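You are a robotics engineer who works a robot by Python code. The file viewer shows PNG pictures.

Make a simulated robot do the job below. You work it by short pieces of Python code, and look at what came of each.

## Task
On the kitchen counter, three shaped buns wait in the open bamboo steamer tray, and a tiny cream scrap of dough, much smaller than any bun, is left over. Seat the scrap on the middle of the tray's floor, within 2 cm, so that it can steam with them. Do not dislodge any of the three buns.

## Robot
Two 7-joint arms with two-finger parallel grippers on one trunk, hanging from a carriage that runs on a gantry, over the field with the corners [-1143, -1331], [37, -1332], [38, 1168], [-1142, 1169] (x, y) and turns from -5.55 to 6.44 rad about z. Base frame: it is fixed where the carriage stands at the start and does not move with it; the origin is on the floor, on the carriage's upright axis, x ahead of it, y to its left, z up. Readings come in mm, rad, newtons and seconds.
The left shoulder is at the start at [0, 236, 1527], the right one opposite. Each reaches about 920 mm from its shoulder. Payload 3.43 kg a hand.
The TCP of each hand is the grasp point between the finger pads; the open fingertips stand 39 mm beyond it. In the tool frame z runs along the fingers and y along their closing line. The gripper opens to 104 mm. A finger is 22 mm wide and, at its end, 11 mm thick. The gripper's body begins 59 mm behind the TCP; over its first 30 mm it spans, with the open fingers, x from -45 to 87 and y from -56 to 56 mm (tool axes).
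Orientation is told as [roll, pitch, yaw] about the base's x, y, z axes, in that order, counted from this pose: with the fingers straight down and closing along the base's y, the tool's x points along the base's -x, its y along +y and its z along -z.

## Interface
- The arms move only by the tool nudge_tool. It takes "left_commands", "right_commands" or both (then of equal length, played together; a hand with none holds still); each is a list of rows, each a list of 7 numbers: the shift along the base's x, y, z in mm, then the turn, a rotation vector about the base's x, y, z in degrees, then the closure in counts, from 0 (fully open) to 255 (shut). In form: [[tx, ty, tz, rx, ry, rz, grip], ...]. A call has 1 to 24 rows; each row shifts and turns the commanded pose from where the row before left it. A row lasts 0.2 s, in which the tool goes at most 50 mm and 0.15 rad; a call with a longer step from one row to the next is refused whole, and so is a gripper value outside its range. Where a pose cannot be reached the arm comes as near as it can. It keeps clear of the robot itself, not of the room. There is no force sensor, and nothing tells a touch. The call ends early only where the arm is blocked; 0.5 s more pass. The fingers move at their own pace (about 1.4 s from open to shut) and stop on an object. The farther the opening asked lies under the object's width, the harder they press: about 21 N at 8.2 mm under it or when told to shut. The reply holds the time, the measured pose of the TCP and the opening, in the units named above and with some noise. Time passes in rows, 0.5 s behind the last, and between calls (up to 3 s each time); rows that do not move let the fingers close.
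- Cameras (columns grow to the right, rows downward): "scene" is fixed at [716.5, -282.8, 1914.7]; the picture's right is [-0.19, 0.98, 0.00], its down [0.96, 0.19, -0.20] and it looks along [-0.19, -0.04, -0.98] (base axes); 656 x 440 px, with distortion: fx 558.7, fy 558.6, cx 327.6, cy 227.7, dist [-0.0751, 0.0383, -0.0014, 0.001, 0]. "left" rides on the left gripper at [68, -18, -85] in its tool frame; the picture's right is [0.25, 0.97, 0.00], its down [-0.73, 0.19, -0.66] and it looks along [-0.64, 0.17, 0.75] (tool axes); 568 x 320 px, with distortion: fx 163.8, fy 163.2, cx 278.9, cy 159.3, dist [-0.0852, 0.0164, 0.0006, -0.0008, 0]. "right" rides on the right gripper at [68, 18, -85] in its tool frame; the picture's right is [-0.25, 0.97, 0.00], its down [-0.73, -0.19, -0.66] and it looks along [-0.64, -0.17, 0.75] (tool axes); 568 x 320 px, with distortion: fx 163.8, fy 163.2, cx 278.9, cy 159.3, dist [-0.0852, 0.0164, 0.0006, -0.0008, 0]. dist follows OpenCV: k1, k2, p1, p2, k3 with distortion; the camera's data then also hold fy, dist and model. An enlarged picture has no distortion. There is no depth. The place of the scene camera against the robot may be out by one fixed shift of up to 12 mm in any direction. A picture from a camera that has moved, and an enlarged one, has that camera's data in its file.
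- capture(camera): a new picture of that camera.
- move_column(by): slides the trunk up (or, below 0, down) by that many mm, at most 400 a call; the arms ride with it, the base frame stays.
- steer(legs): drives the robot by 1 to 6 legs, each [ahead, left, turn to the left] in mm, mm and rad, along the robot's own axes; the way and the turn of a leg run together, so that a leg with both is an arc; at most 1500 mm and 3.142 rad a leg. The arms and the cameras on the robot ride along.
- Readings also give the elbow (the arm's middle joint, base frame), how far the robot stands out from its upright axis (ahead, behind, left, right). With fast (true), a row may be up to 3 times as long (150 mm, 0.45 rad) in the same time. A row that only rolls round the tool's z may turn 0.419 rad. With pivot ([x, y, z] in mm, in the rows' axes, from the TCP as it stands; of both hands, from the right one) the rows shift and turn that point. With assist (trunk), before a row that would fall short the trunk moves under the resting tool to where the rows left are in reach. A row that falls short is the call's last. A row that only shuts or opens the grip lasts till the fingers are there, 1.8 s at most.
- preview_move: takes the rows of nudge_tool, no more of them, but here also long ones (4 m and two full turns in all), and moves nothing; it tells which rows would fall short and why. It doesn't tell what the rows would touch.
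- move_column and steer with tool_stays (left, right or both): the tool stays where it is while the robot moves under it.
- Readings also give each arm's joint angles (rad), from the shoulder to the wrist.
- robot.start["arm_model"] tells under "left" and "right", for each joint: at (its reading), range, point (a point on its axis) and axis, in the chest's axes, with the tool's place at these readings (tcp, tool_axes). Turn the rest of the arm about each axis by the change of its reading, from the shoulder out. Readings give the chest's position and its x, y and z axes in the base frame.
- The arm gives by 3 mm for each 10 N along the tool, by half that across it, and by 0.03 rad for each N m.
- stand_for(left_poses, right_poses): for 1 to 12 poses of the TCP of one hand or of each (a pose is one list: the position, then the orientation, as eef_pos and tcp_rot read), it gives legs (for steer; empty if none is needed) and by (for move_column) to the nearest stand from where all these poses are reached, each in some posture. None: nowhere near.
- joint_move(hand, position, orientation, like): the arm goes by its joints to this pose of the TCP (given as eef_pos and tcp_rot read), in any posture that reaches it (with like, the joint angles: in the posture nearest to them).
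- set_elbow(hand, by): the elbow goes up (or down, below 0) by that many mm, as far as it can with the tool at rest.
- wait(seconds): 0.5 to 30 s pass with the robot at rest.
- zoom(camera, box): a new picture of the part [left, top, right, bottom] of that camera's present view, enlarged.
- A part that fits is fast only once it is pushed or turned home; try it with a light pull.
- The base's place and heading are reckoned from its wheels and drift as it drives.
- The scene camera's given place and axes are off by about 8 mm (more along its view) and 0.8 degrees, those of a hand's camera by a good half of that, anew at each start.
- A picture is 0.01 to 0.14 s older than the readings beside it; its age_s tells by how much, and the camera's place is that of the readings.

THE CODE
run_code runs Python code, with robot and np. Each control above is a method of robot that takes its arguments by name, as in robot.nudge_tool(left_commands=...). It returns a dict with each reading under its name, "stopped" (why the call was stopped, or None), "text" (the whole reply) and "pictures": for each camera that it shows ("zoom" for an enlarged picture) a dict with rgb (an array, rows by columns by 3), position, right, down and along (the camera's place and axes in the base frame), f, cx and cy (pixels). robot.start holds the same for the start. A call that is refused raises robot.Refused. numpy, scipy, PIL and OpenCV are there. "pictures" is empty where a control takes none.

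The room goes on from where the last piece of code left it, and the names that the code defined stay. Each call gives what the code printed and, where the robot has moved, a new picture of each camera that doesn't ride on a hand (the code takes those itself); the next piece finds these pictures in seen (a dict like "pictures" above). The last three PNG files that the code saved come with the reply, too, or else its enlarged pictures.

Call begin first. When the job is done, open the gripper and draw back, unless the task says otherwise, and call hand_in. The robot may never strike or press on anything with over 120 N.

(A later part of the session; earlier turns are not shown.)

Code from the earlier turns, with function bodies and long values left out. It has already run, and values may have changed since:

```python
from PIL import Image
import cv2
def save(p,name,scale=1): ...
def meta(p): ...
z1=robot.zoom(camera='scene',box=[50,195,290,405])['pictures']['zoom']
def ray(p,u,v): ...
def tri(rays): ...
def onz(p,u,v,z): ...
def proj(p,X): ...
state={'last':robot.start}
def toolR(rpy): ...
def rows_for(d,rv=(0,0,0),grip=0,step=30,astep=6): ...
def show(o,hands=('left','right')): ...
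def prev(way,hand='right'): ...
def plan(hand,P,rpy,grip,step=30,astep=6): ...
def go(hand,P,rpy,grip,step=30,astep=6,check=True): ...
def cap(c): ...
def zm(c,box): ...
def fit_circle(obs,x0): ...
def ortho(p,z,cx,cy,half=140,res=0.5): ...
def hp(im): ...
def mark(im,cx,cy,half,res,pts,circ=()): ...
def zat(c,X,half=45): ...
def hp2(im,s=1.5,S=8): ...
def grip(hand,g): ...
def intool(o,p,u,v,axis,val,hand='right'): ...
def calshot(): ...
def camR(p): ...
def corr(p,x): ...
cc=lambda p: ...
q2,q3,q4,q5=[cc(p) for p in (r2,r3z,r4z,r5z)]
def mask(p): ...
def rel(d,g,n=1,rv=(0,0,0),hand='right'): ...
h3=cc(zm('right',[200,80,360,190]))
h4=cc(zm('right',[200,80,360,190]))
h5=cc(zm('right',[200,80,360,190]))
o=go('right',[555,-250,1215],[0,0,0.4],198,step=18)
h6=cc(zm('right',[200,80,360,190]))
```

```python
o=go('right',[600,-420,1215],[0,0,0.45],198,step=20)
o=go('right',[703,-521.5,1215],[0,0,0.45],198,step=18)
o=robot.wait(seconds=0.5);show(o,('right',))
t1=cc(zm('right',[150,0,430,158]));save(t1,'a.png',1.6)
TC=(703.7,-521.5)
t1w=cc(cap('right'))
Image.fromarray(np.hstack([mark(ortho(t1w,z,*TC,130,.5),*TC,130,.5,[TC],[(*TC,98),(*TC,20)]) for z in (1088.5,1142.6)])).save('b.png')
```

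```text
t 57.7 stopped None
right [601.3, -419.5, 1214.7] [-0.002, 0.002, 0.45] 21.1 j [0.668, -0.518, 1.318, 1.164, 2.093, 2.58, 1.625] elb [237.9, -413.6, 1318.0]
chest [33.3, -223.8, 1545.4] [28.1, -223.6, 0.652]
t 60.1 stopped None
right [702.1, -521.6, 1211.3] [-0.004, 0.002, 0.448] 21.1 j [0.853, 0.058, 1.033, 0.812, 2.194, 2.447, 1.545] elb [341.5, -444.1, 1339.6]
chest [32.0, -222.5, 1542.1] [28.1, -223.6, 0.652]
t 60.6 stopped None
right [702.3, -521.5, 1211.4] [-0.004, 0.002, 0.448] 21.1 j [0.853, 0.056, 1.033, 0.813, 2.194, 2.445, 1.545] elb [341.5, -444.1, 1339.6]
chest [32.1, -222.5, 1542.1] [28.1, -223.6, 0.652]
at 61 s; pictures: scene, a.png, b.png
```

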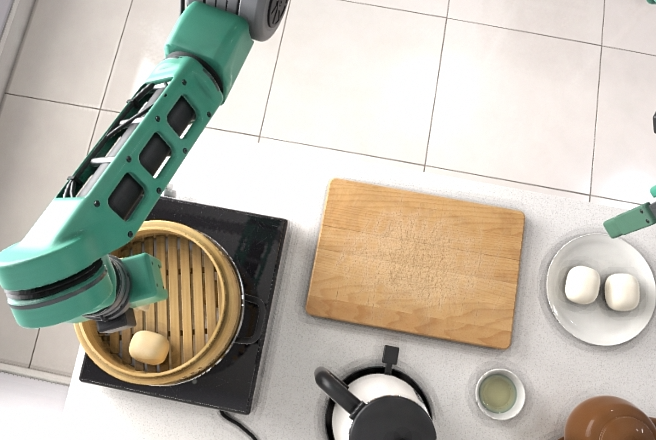

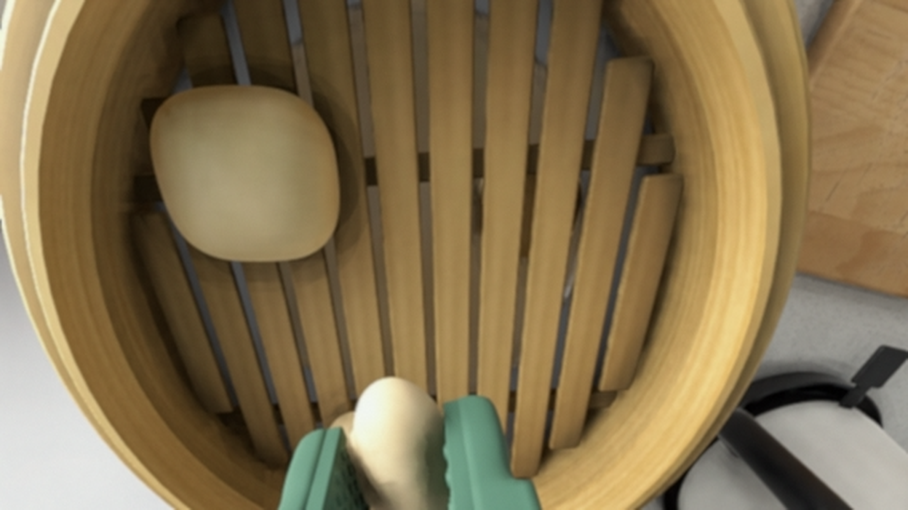

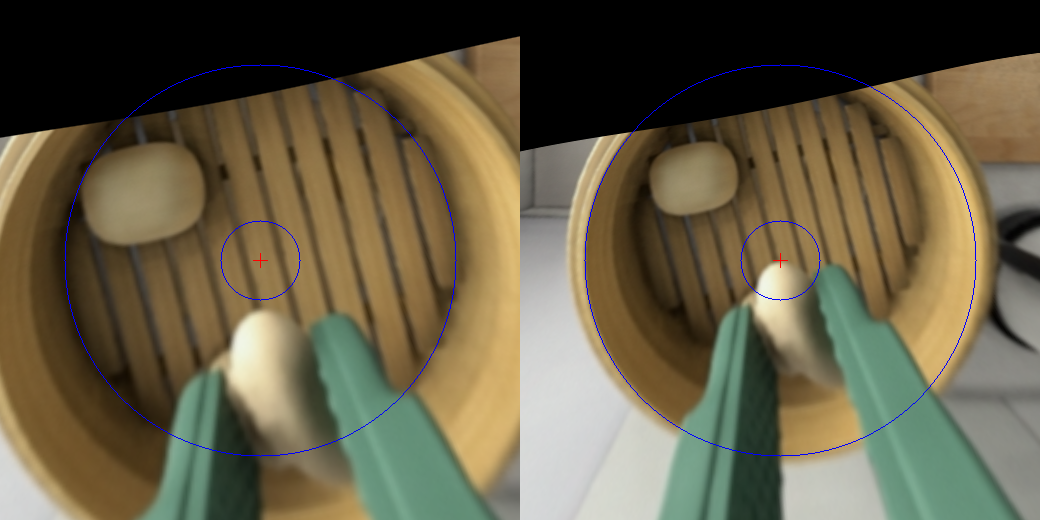

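```python
o=rel([1,0,-75],198,7)
o=robot.wait(seconds=0.5);show(o,('right',))
t2=cc(zm('right',[150,0,430,158]));save(t2,'a.png',1.6)
for z in np.arange(1082,1096,1.5):
    A=[hp(ortho(p,z,690,-478,20,.4)) for p in (t2,t1,q3,q5)]
    c=np.corrcoef([x.ravel() for x in A]);print(z,np.round([c[0,1],c[0,2],c[0,3]],2))
```

```text
t 62.4 stopped None
right [704.1, -520.8, 1139.8] [-0.004, 0.002, 0.448] 21.1 j [0.852, 0.072, 0.843, 0.864, 2.347, 2.224, 1.698] elb [335.6, -443.2, 1317.0]
chest [32.1, -222.5, 1542.1] [28.1, -223.6, 0.652]
t 62.9 stopped None
right [703.9, -520.7, 1139.8] [-0.004, 0.002, 0.448] 21.1 j [0.852, 0.07, 0.845, 0.864, 2.347, 2.224, 1.698] elb [333.9, -446.7, 1312.2]
chest [32.1, -222.5, 1542.1] [28.1, -223.6, 0.652]
1082.0 [ 0.71  0.16 -0.29]
1083.5 [ 0.67  0.3  -0.13]
1085.0 [0.61 0.45 0.14]
1086.5 [0.53 0.62 0.47]
1088.0 [0.43 0.77 0.77]
1089.5 [0.34 0.87 0.91]
1091.0 [0.25 0.9  0.84]
1092.5 [0.16 0.85 0.58]
1094.0 [0.08 0.75 0.25]
1095.5 [ 0.    0.6  -0.03]
at 63 s; pictures: scene, a.png
```

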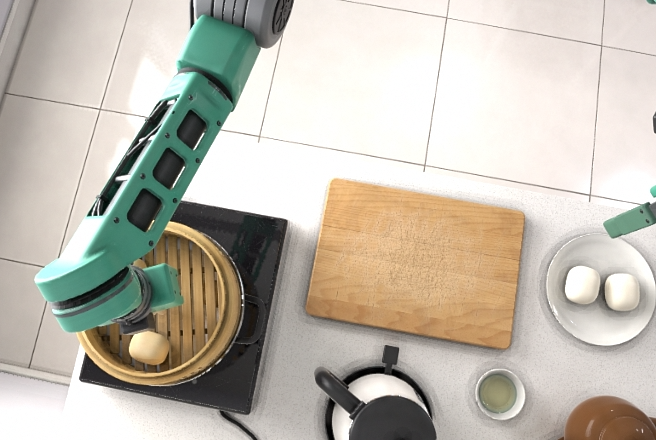

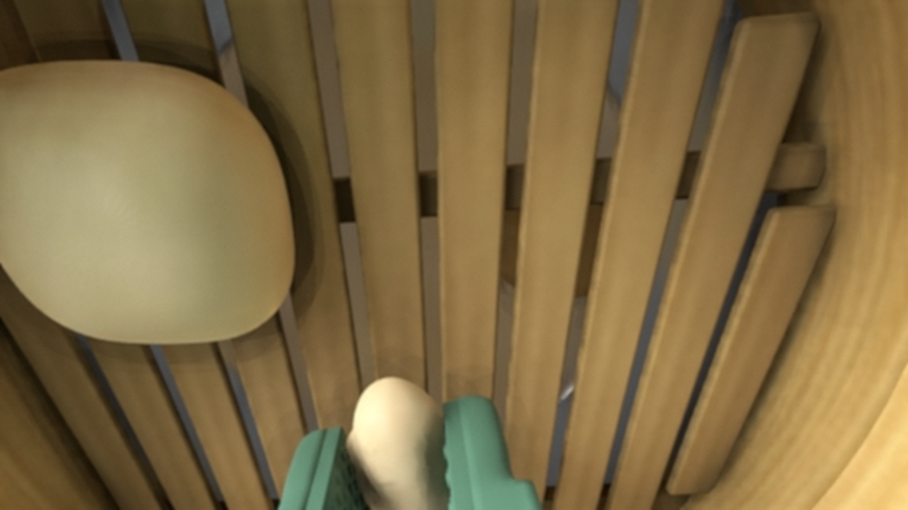

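```python
o=rel([0,-0.5,-18],198,4)
o=robot.wait(seconds=0.5);show(o,('right',))
t3=cc(zm('right',[200,80,360,190]));save(t3,'a.png',1.6)
o=rel([0,0,1117.2-o['right_eef_pos'][2]],198,3)
o=robot.wait(seconds=0.5);show(o,('right',))
t4=cc(zm('right',[200,80,360,190]));save(t4,'b.png',1.6)
```

```text
t 64.1 stopped None
right [703.3, -521.1, 1121.3] [-0.004, 0.002, 0.448] 21.1 j [0.853, 0.079, 0.801, 0.862, 2.381, 2.168, 1.73] elb [332.7, -446.0, 1308.3]
chest [32.0, -222.5, 1542.1] [28.1, -223.6, 0.652]
t 64.6 stopped None
right [703.5, -521.1, 1121.8] [-0.004, 0.002, 0.448] 21.1 j [0.853, 0.079, 0.803, 0.864, 2.381, 2.169, 1.73] elb [332.7, -446.0, 1308.3]
chest [32.1, -222.5, 1542.1] [28.1, -223.6, 0.652]
t 65.4 stopped None
right [703.3, -522.8, 1117.7] [-0.004, 0.002, 0.448] 21.1 j [0.853, 0.08, 0.794, 0.862, 2.388, 2.157, 1.737] elb [331.8, -444.5, 1305.7]
chest [32.1, -222.5, 1542.1] [28.1, -223.6, 0.652]
t 65.9 stopped None
right [703.3, -522.8, 1117.5] [-0.004, 0.002, 0.448] 21.1 j [0.853, 0.08, 0.792, 0.862, 2.388, 2.155, 1.737] elb [335.2, -443.6, 1309.5]
chest [32.1, -222.5, 1542.1] [28.1, -223.6, 0.652]
at 66 s; pictures: scene, a.png, b.png
```

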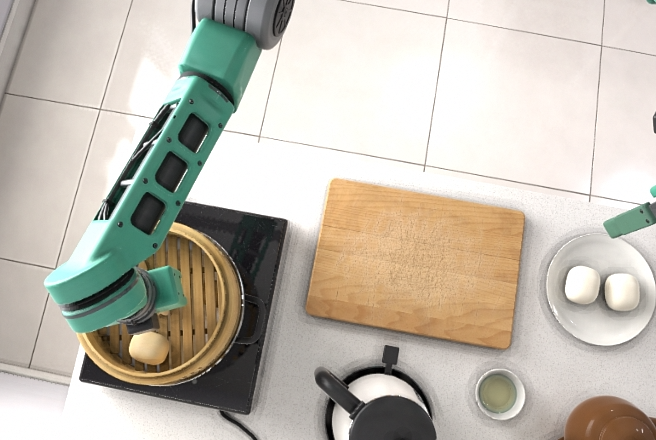

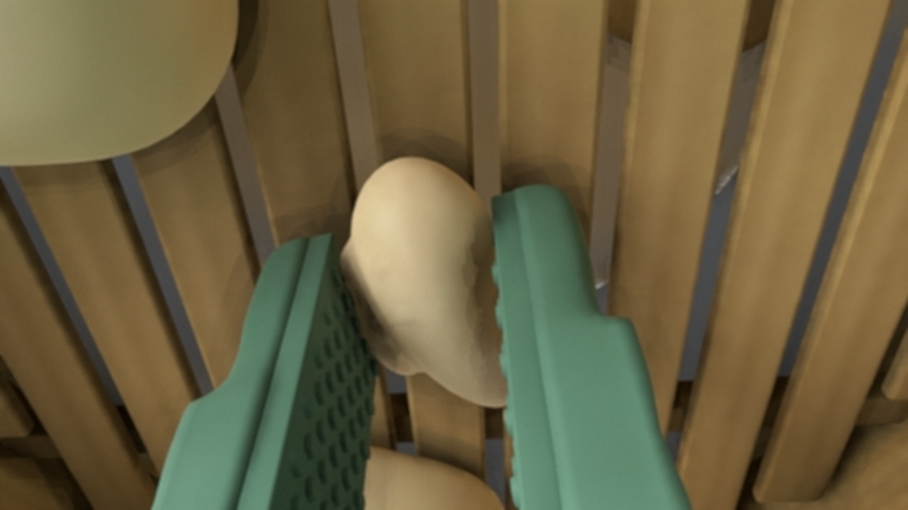

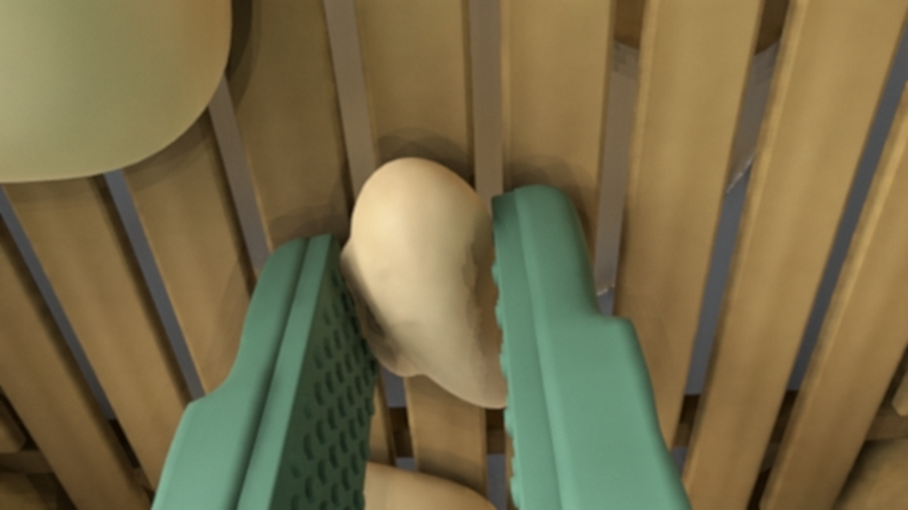

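```python
t4w=cc(zm('right',[150,20,430,178]))
def profile(p,z,s0,s1):
    a=0.27;u=np.array([np.cos(a),np.sin(a)]);w=np.array([-np.sin(a),np.cos(a)])
    ss=np.arange(s0,s1,.5);tt=np.arange(-20,85,.1)
    P=np.array(TC)+ss[:,None,None]*u+tt[None,:,None]*w
    uv=proj(p,np.c_[P.reshape(-1,2),np.full(P.shape[0]*P.shape[1],z)]).reshape(P.shape).astype(np.float32)
    return tt,cv2.remap(np.ascontiguousarray(p['rgb']).astype(np.uint8),uv[...,0],uv[...,1],cv2.INTER_LINEAR)
ims=[];prof=[]
for p in (q3,q4,t1,t2,t4w):
    tt,im=profile(p,1089,-36,-24);ims.append(cv2.resize(im,None,fx=1,fy=3))
    g=im.astype(float).mean(0);g=g[:,0]-g[:,2];prof.append(g)
Image.fromarray(np.vstack(ims)).save('a.png')
from scipy.signal import find_peaks
from scipy.ndimage import gaussian_filter1d as gf
for g in prof:
    s=gf(g,15);pk,_=find_peaks(-s,prominence=5,distance=100);print(np.round(tt[pk],1))
```

```text
[-9.   9.  26.8 44.6 62.4 80.3]
[-9.1  8.9 26.5 44.5 62.3 79.8]
[-6.4 11.5 29.2 46.9 64.8 82.4]
[-8.4  9.4 27.2 45.1 62.7 80.4]
[-7.6 10.  27.8 45.7 63.1 80.7]
at 66 s; pictures: a.png
```

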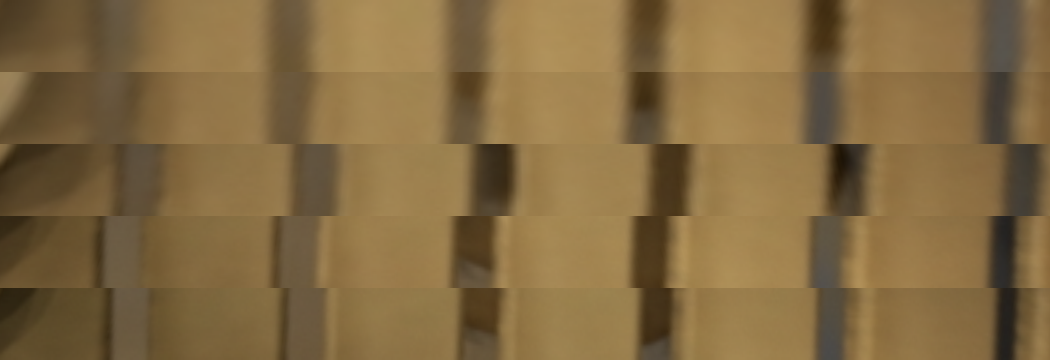

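```python
o=grip('right',178)
o=robot.wait(seconds=0.7);show(o,('right',))
t5=cc(zm('right',[200,80,360,190]));save(t5,'a.png',1.6)
o=rel([0,0,3],178,2)
o=grip('right',152)
o=robot.wait(seconds=0.7);show(o,('right',))
t6=cc(zm('right',[200,80,360,190]));save(t6,'b.png',1.6)
```

```text
t 66.7 stopped None
right [703.3, -522.8, 1117.5] [-0.004, 0.002, 0.448] 31.3 j [0.853, 0.08, 0.792, 0.862, 2.388, 2.155, 1.737] elb [335.2, -443.6, 1309.5]
chest [32.1, -222.5, 1542.1] [28.1, -223.6, 0.652]
t 67.4 stopped None
right [703.3, -522.8, 1117.5] [-0.004, 0.002, 0.448] 31.3 j [0.853, 0.08, 0.792, 0.862, 2.388, 2.155, 1.737] elb [335.2, -443.6, 1309.5]
chest [32.1, -222.5, 1542.1] [28.1, -223.6, 0.652]
t 68.0 stopped None
right [704.2, -521.3, 1119.8] [-0.004, 0.002, 0.448] 31.3 j [0.853, 0.086, 0.794, 0.86, 2.384, 2.161, 1.735] elb [335.5, -442.3, 1303.6]
chest [32.1, -222.5, 1542.1] [28.1, -223.6, 0.652]
t 68.8 stopped None
right [704.0, -521.2, 1119.6] [-0.004, 0.002, 0.448] 42.0 j [0.853, 0.086, 0.794, 0.86, 2.384, 2.161, 1.735] elb [333.7, -446.7, 1307.1]
chest [32.1, -222.5, 1542.1] [28.1, -223.6, 0.652]
t 69.5 stopped None
right [704.0, -521.3, 1119.7] [-0.004, 0.002, 0.448] 42.0 j [0.853, 0.086, 0.794, 0.86, 2.384, 2.161, 1.735] elb [333.7, -446.7, 1307.1]
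chest [32.1, -222.5, 1542.1] [28.1, -223.6, 0.652]
at 70 s; pictures: scene, a.png, b.png
```

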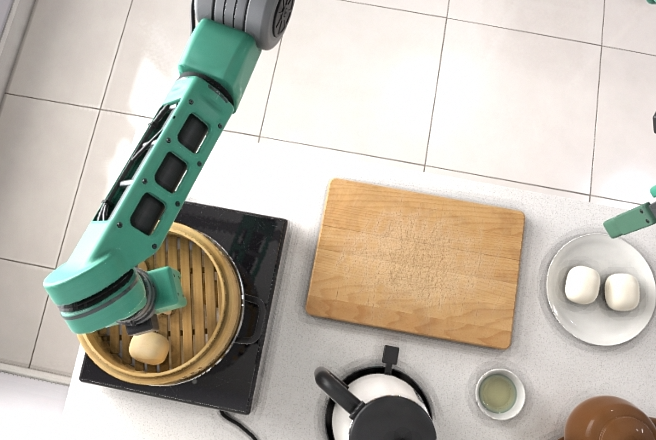

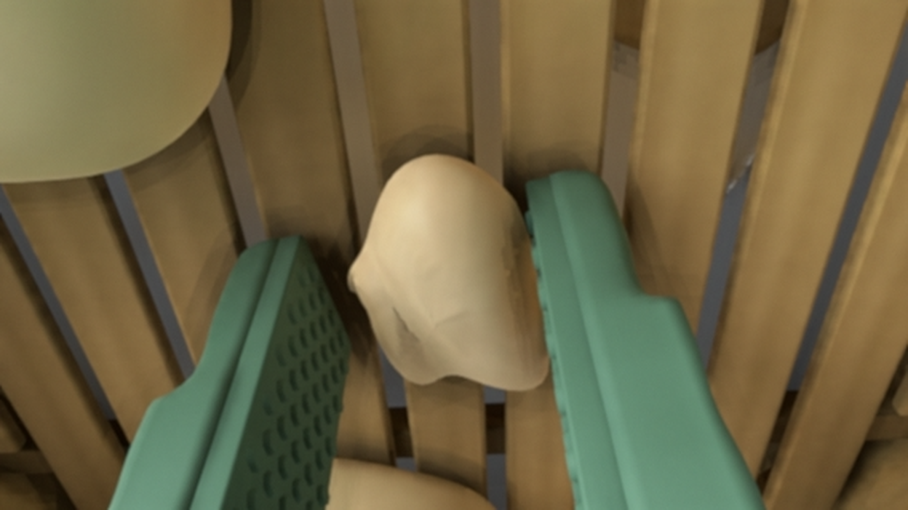

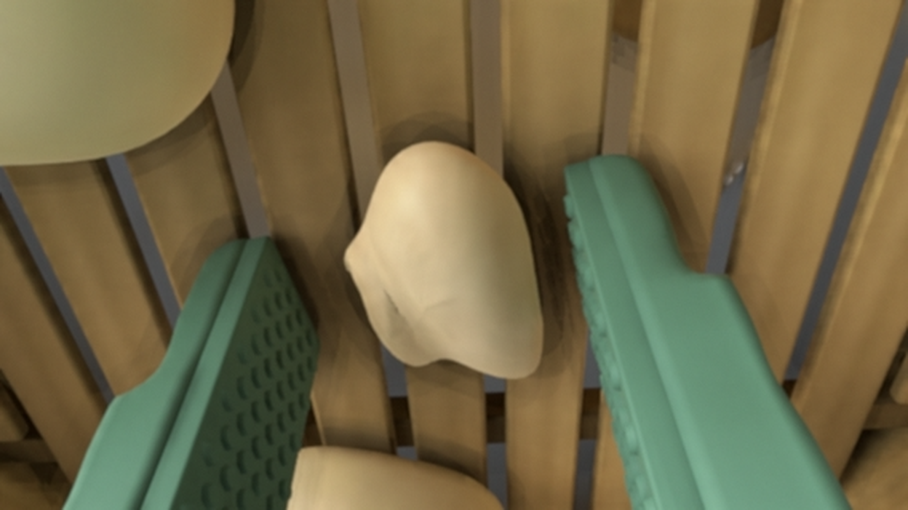

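```python
o=rel([0,0,30],152,5)
o=go('right',[700,-521,1225],[0,0,0.3],152,step=20)
o=go('right',[660,-530,1262],[0,0,0],0,step=20)
o=robot.wait(seconds=1.5);state['last']=o
e1=cc(zm('right',[180,0,420,200]));save(e1,'a.png',1.6)
Image.fromarray(np.hstack([mark(ortho(p,z,*TC,130,.5),*TC,130,.5,[TC],[(*TC,98),(*TC,20)]) for p,z in ((q3,1098),(e1,1098),(e1,1142.6))])).save('b.png')
```

```text
t 70.9 stopped None
right [703.9, -521.4, 1150.0] [-0.006, 0.001, 0.448] 42.0 j [0.853, 0.07, 0.86, 0.871, 2.323, 2.258, 1.674] elb [336.7, -445.7, 1314.7]
chest [32.2, -222.5, 1542.1] [28.1, -223.6, 0.652]
t 72.3 stopped None
right [697.3, -522.0, 1225.2] [0.003, -0.004, 0.304] 42.0 j [0.86, 0.054, 1.026, 0.862, 2.145, 2.522, 1.625] elb [342.3, -445.8, 1338.8]
chest [32.1, -222.5, 1542.1] [28.1, -223.6, 0.652]
t 73.3 stopped None
right [662.3, -529.3, 1260.7] [-0.001, 0.004, -0.005] 103.9 j [0.885, -0.101, 1.211, 0.906, 1.976, 2.716, 1.745] elb [317.3, -445.4, 1347.9]
chest [33.2, -223.0, 1546.9] [28.1, -223.6, 0.652]
at 75 s; pictures: scene, a.png, b.png
```

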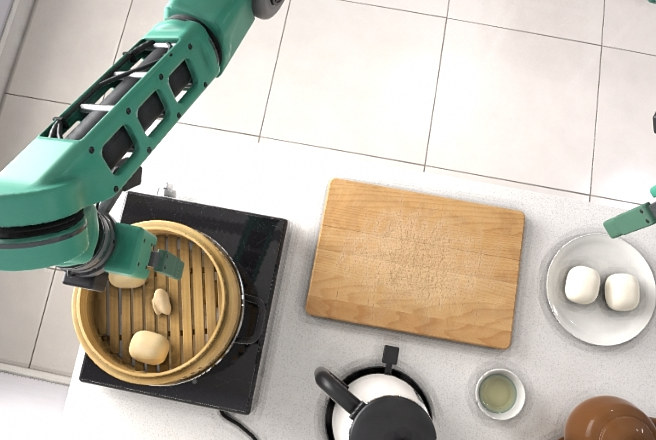

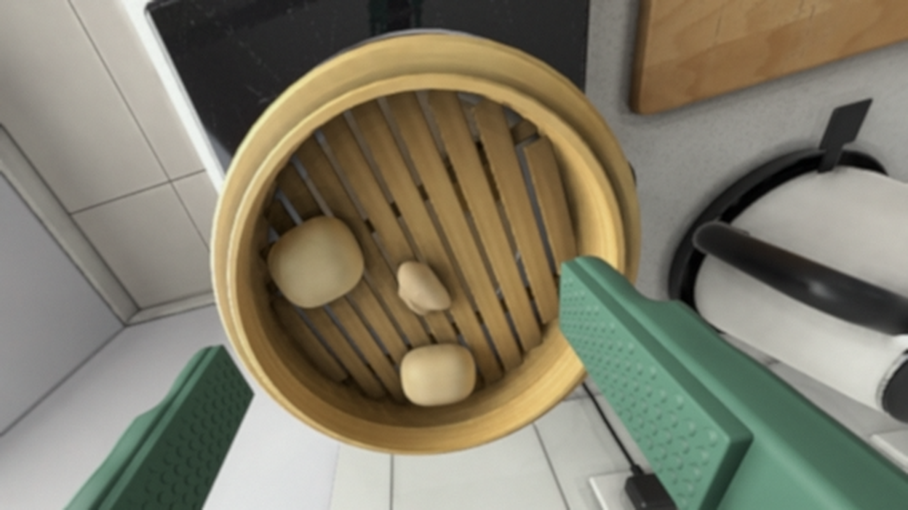

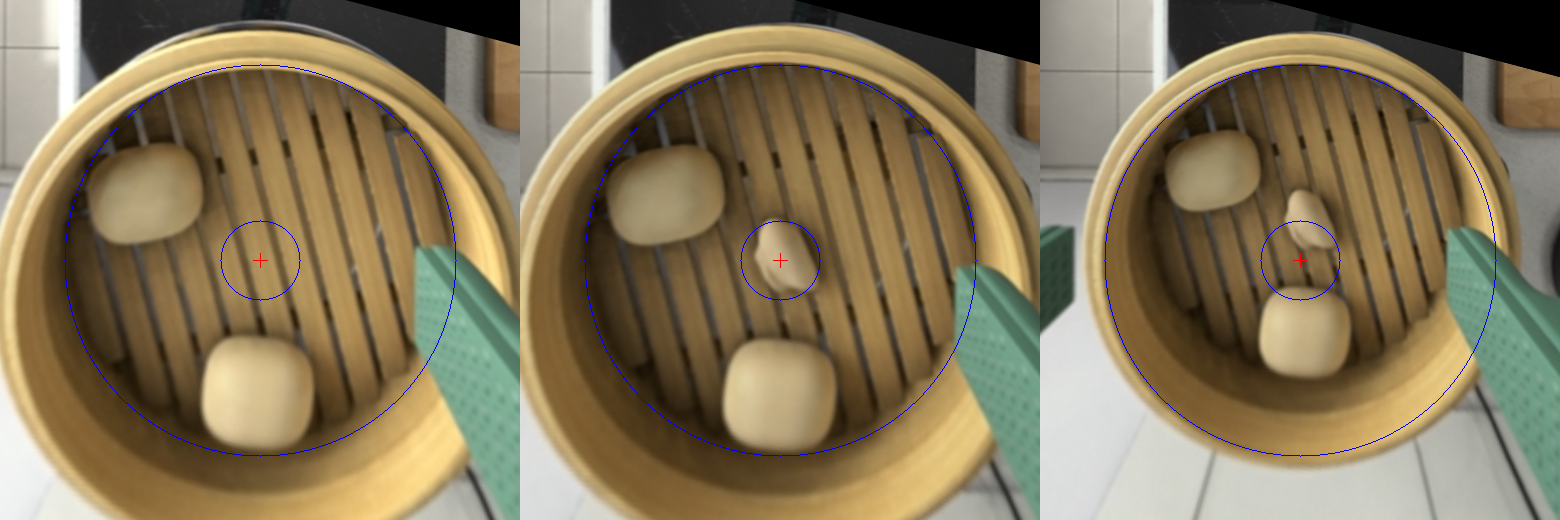

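```python
o=go('right',[480,-420,1255],[0,0,0.3],0,step=25)
o=robot.wait(seconds=3);show(o)
zf=zm('scene',[50,195,290,405])
Image.fromarray(np.hstack([z1['rgb'][40:410,110:500],zf['rgb'][40:410,110:500]])).resize((1560,740),Image.LANCZOS).save('a.png')
# shape under the slats: its far end, seen through the same two gaps
print('far end',tri([ray(t1,524/1.6,256/1.6),ray(t2,581/1.6,296/1.6)]))
rows=[]
for z in (990,1020,1050):
    rows.append(np.hstack([ortho(p,z,690,-475,60,.4) for p in (q2,q3,q5,t1,t2)]))
Image.fromarray(np.vstack(rows)).save('b.png')
```

```text
t 77.3 stopped None
right [478.6, -417.6, 1256.7] [0.002, -0.009, 0.302] 103.9 j [0.675, -1.063, 1.428, 1.686, 1.911, 2.798, 1.581] elb [127.7, -411.7, 1330.6]
chest [33.5, -223.8, 1545.3] [28.1, -223.6, 0.652]
t 80.3 stopped None
left [488.5, 84.5, 1291.4] [-0.001, 0.0, 0.649] 104.0 j [-0.452, 0.709, 0.257, 1.094, 1.854, 2.854, 2.307] elb [145.4, 15.9, 1360.9]
right [478.8, -417.7, 1256.7] [0.004, -0.008, 0.302] 103.9 j [0.675, -1.063, 1.429, 1.684, 1.911, 2.798, 1.581] elb [127.7, -411.7, 1330.6]
chest [33.6, -223.8, 1545.3] [28.1, -223.6, 0.652]
far end (array([ 677.31950033, -473.14942974, 1056.54993264]), [np.float64(1.8406380069569857), np.float64(1.840638006957)])
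at 80 s; pictures: scene, a.png, b.png
```

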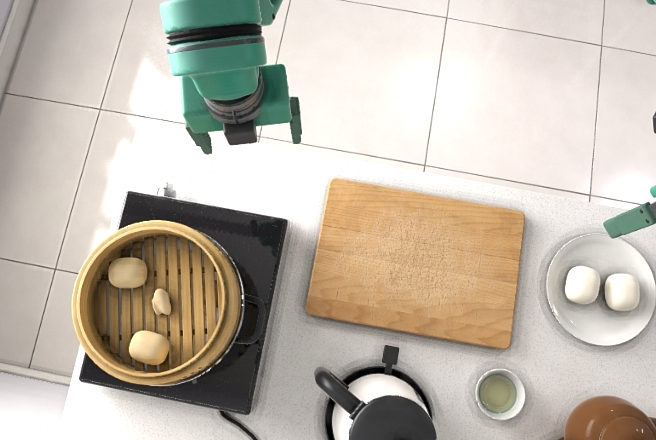

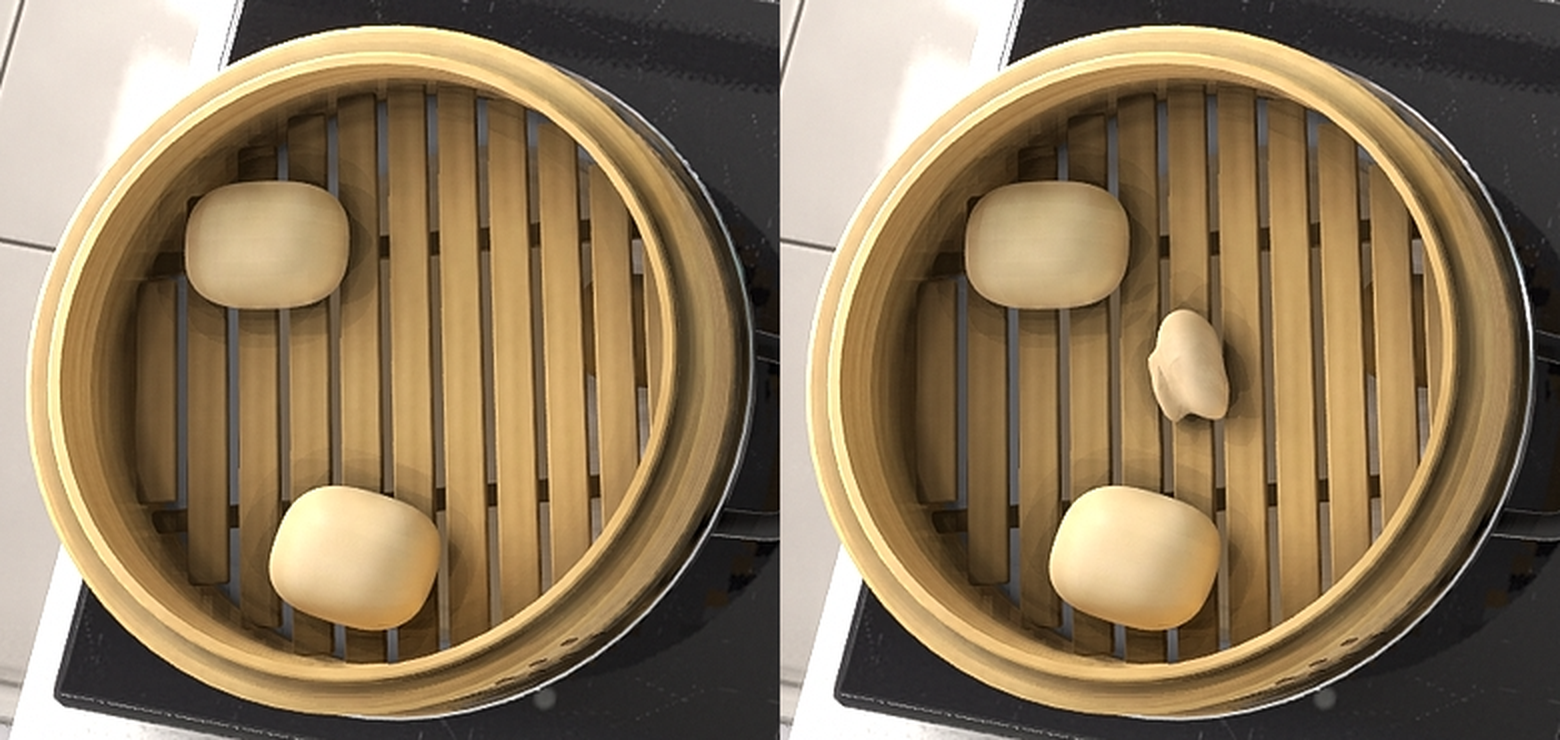

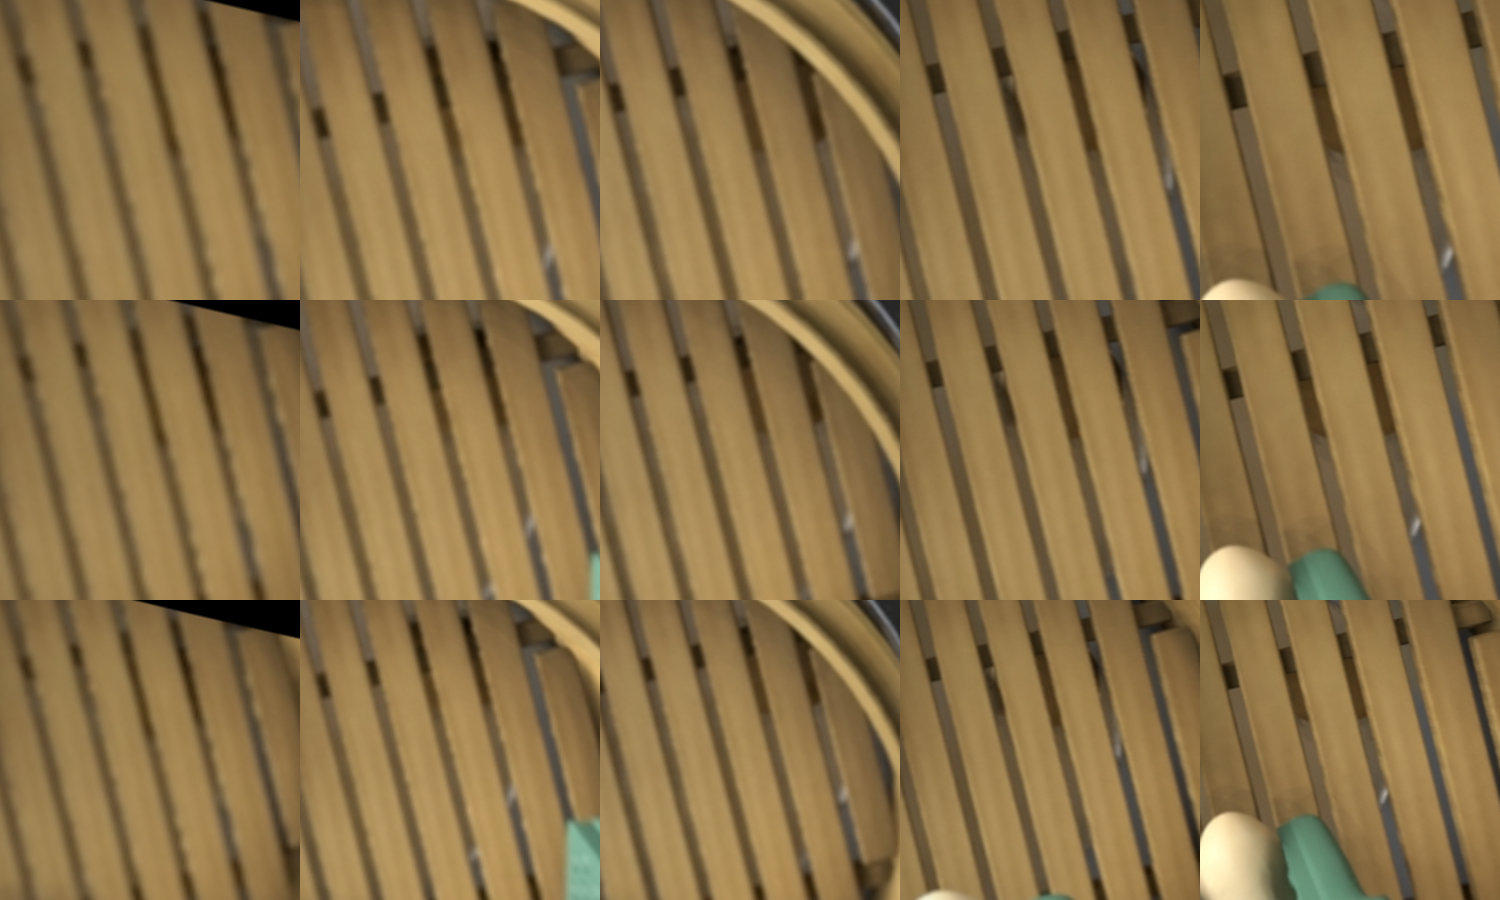

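Request:
hand_in()

```text
Handed in.
```

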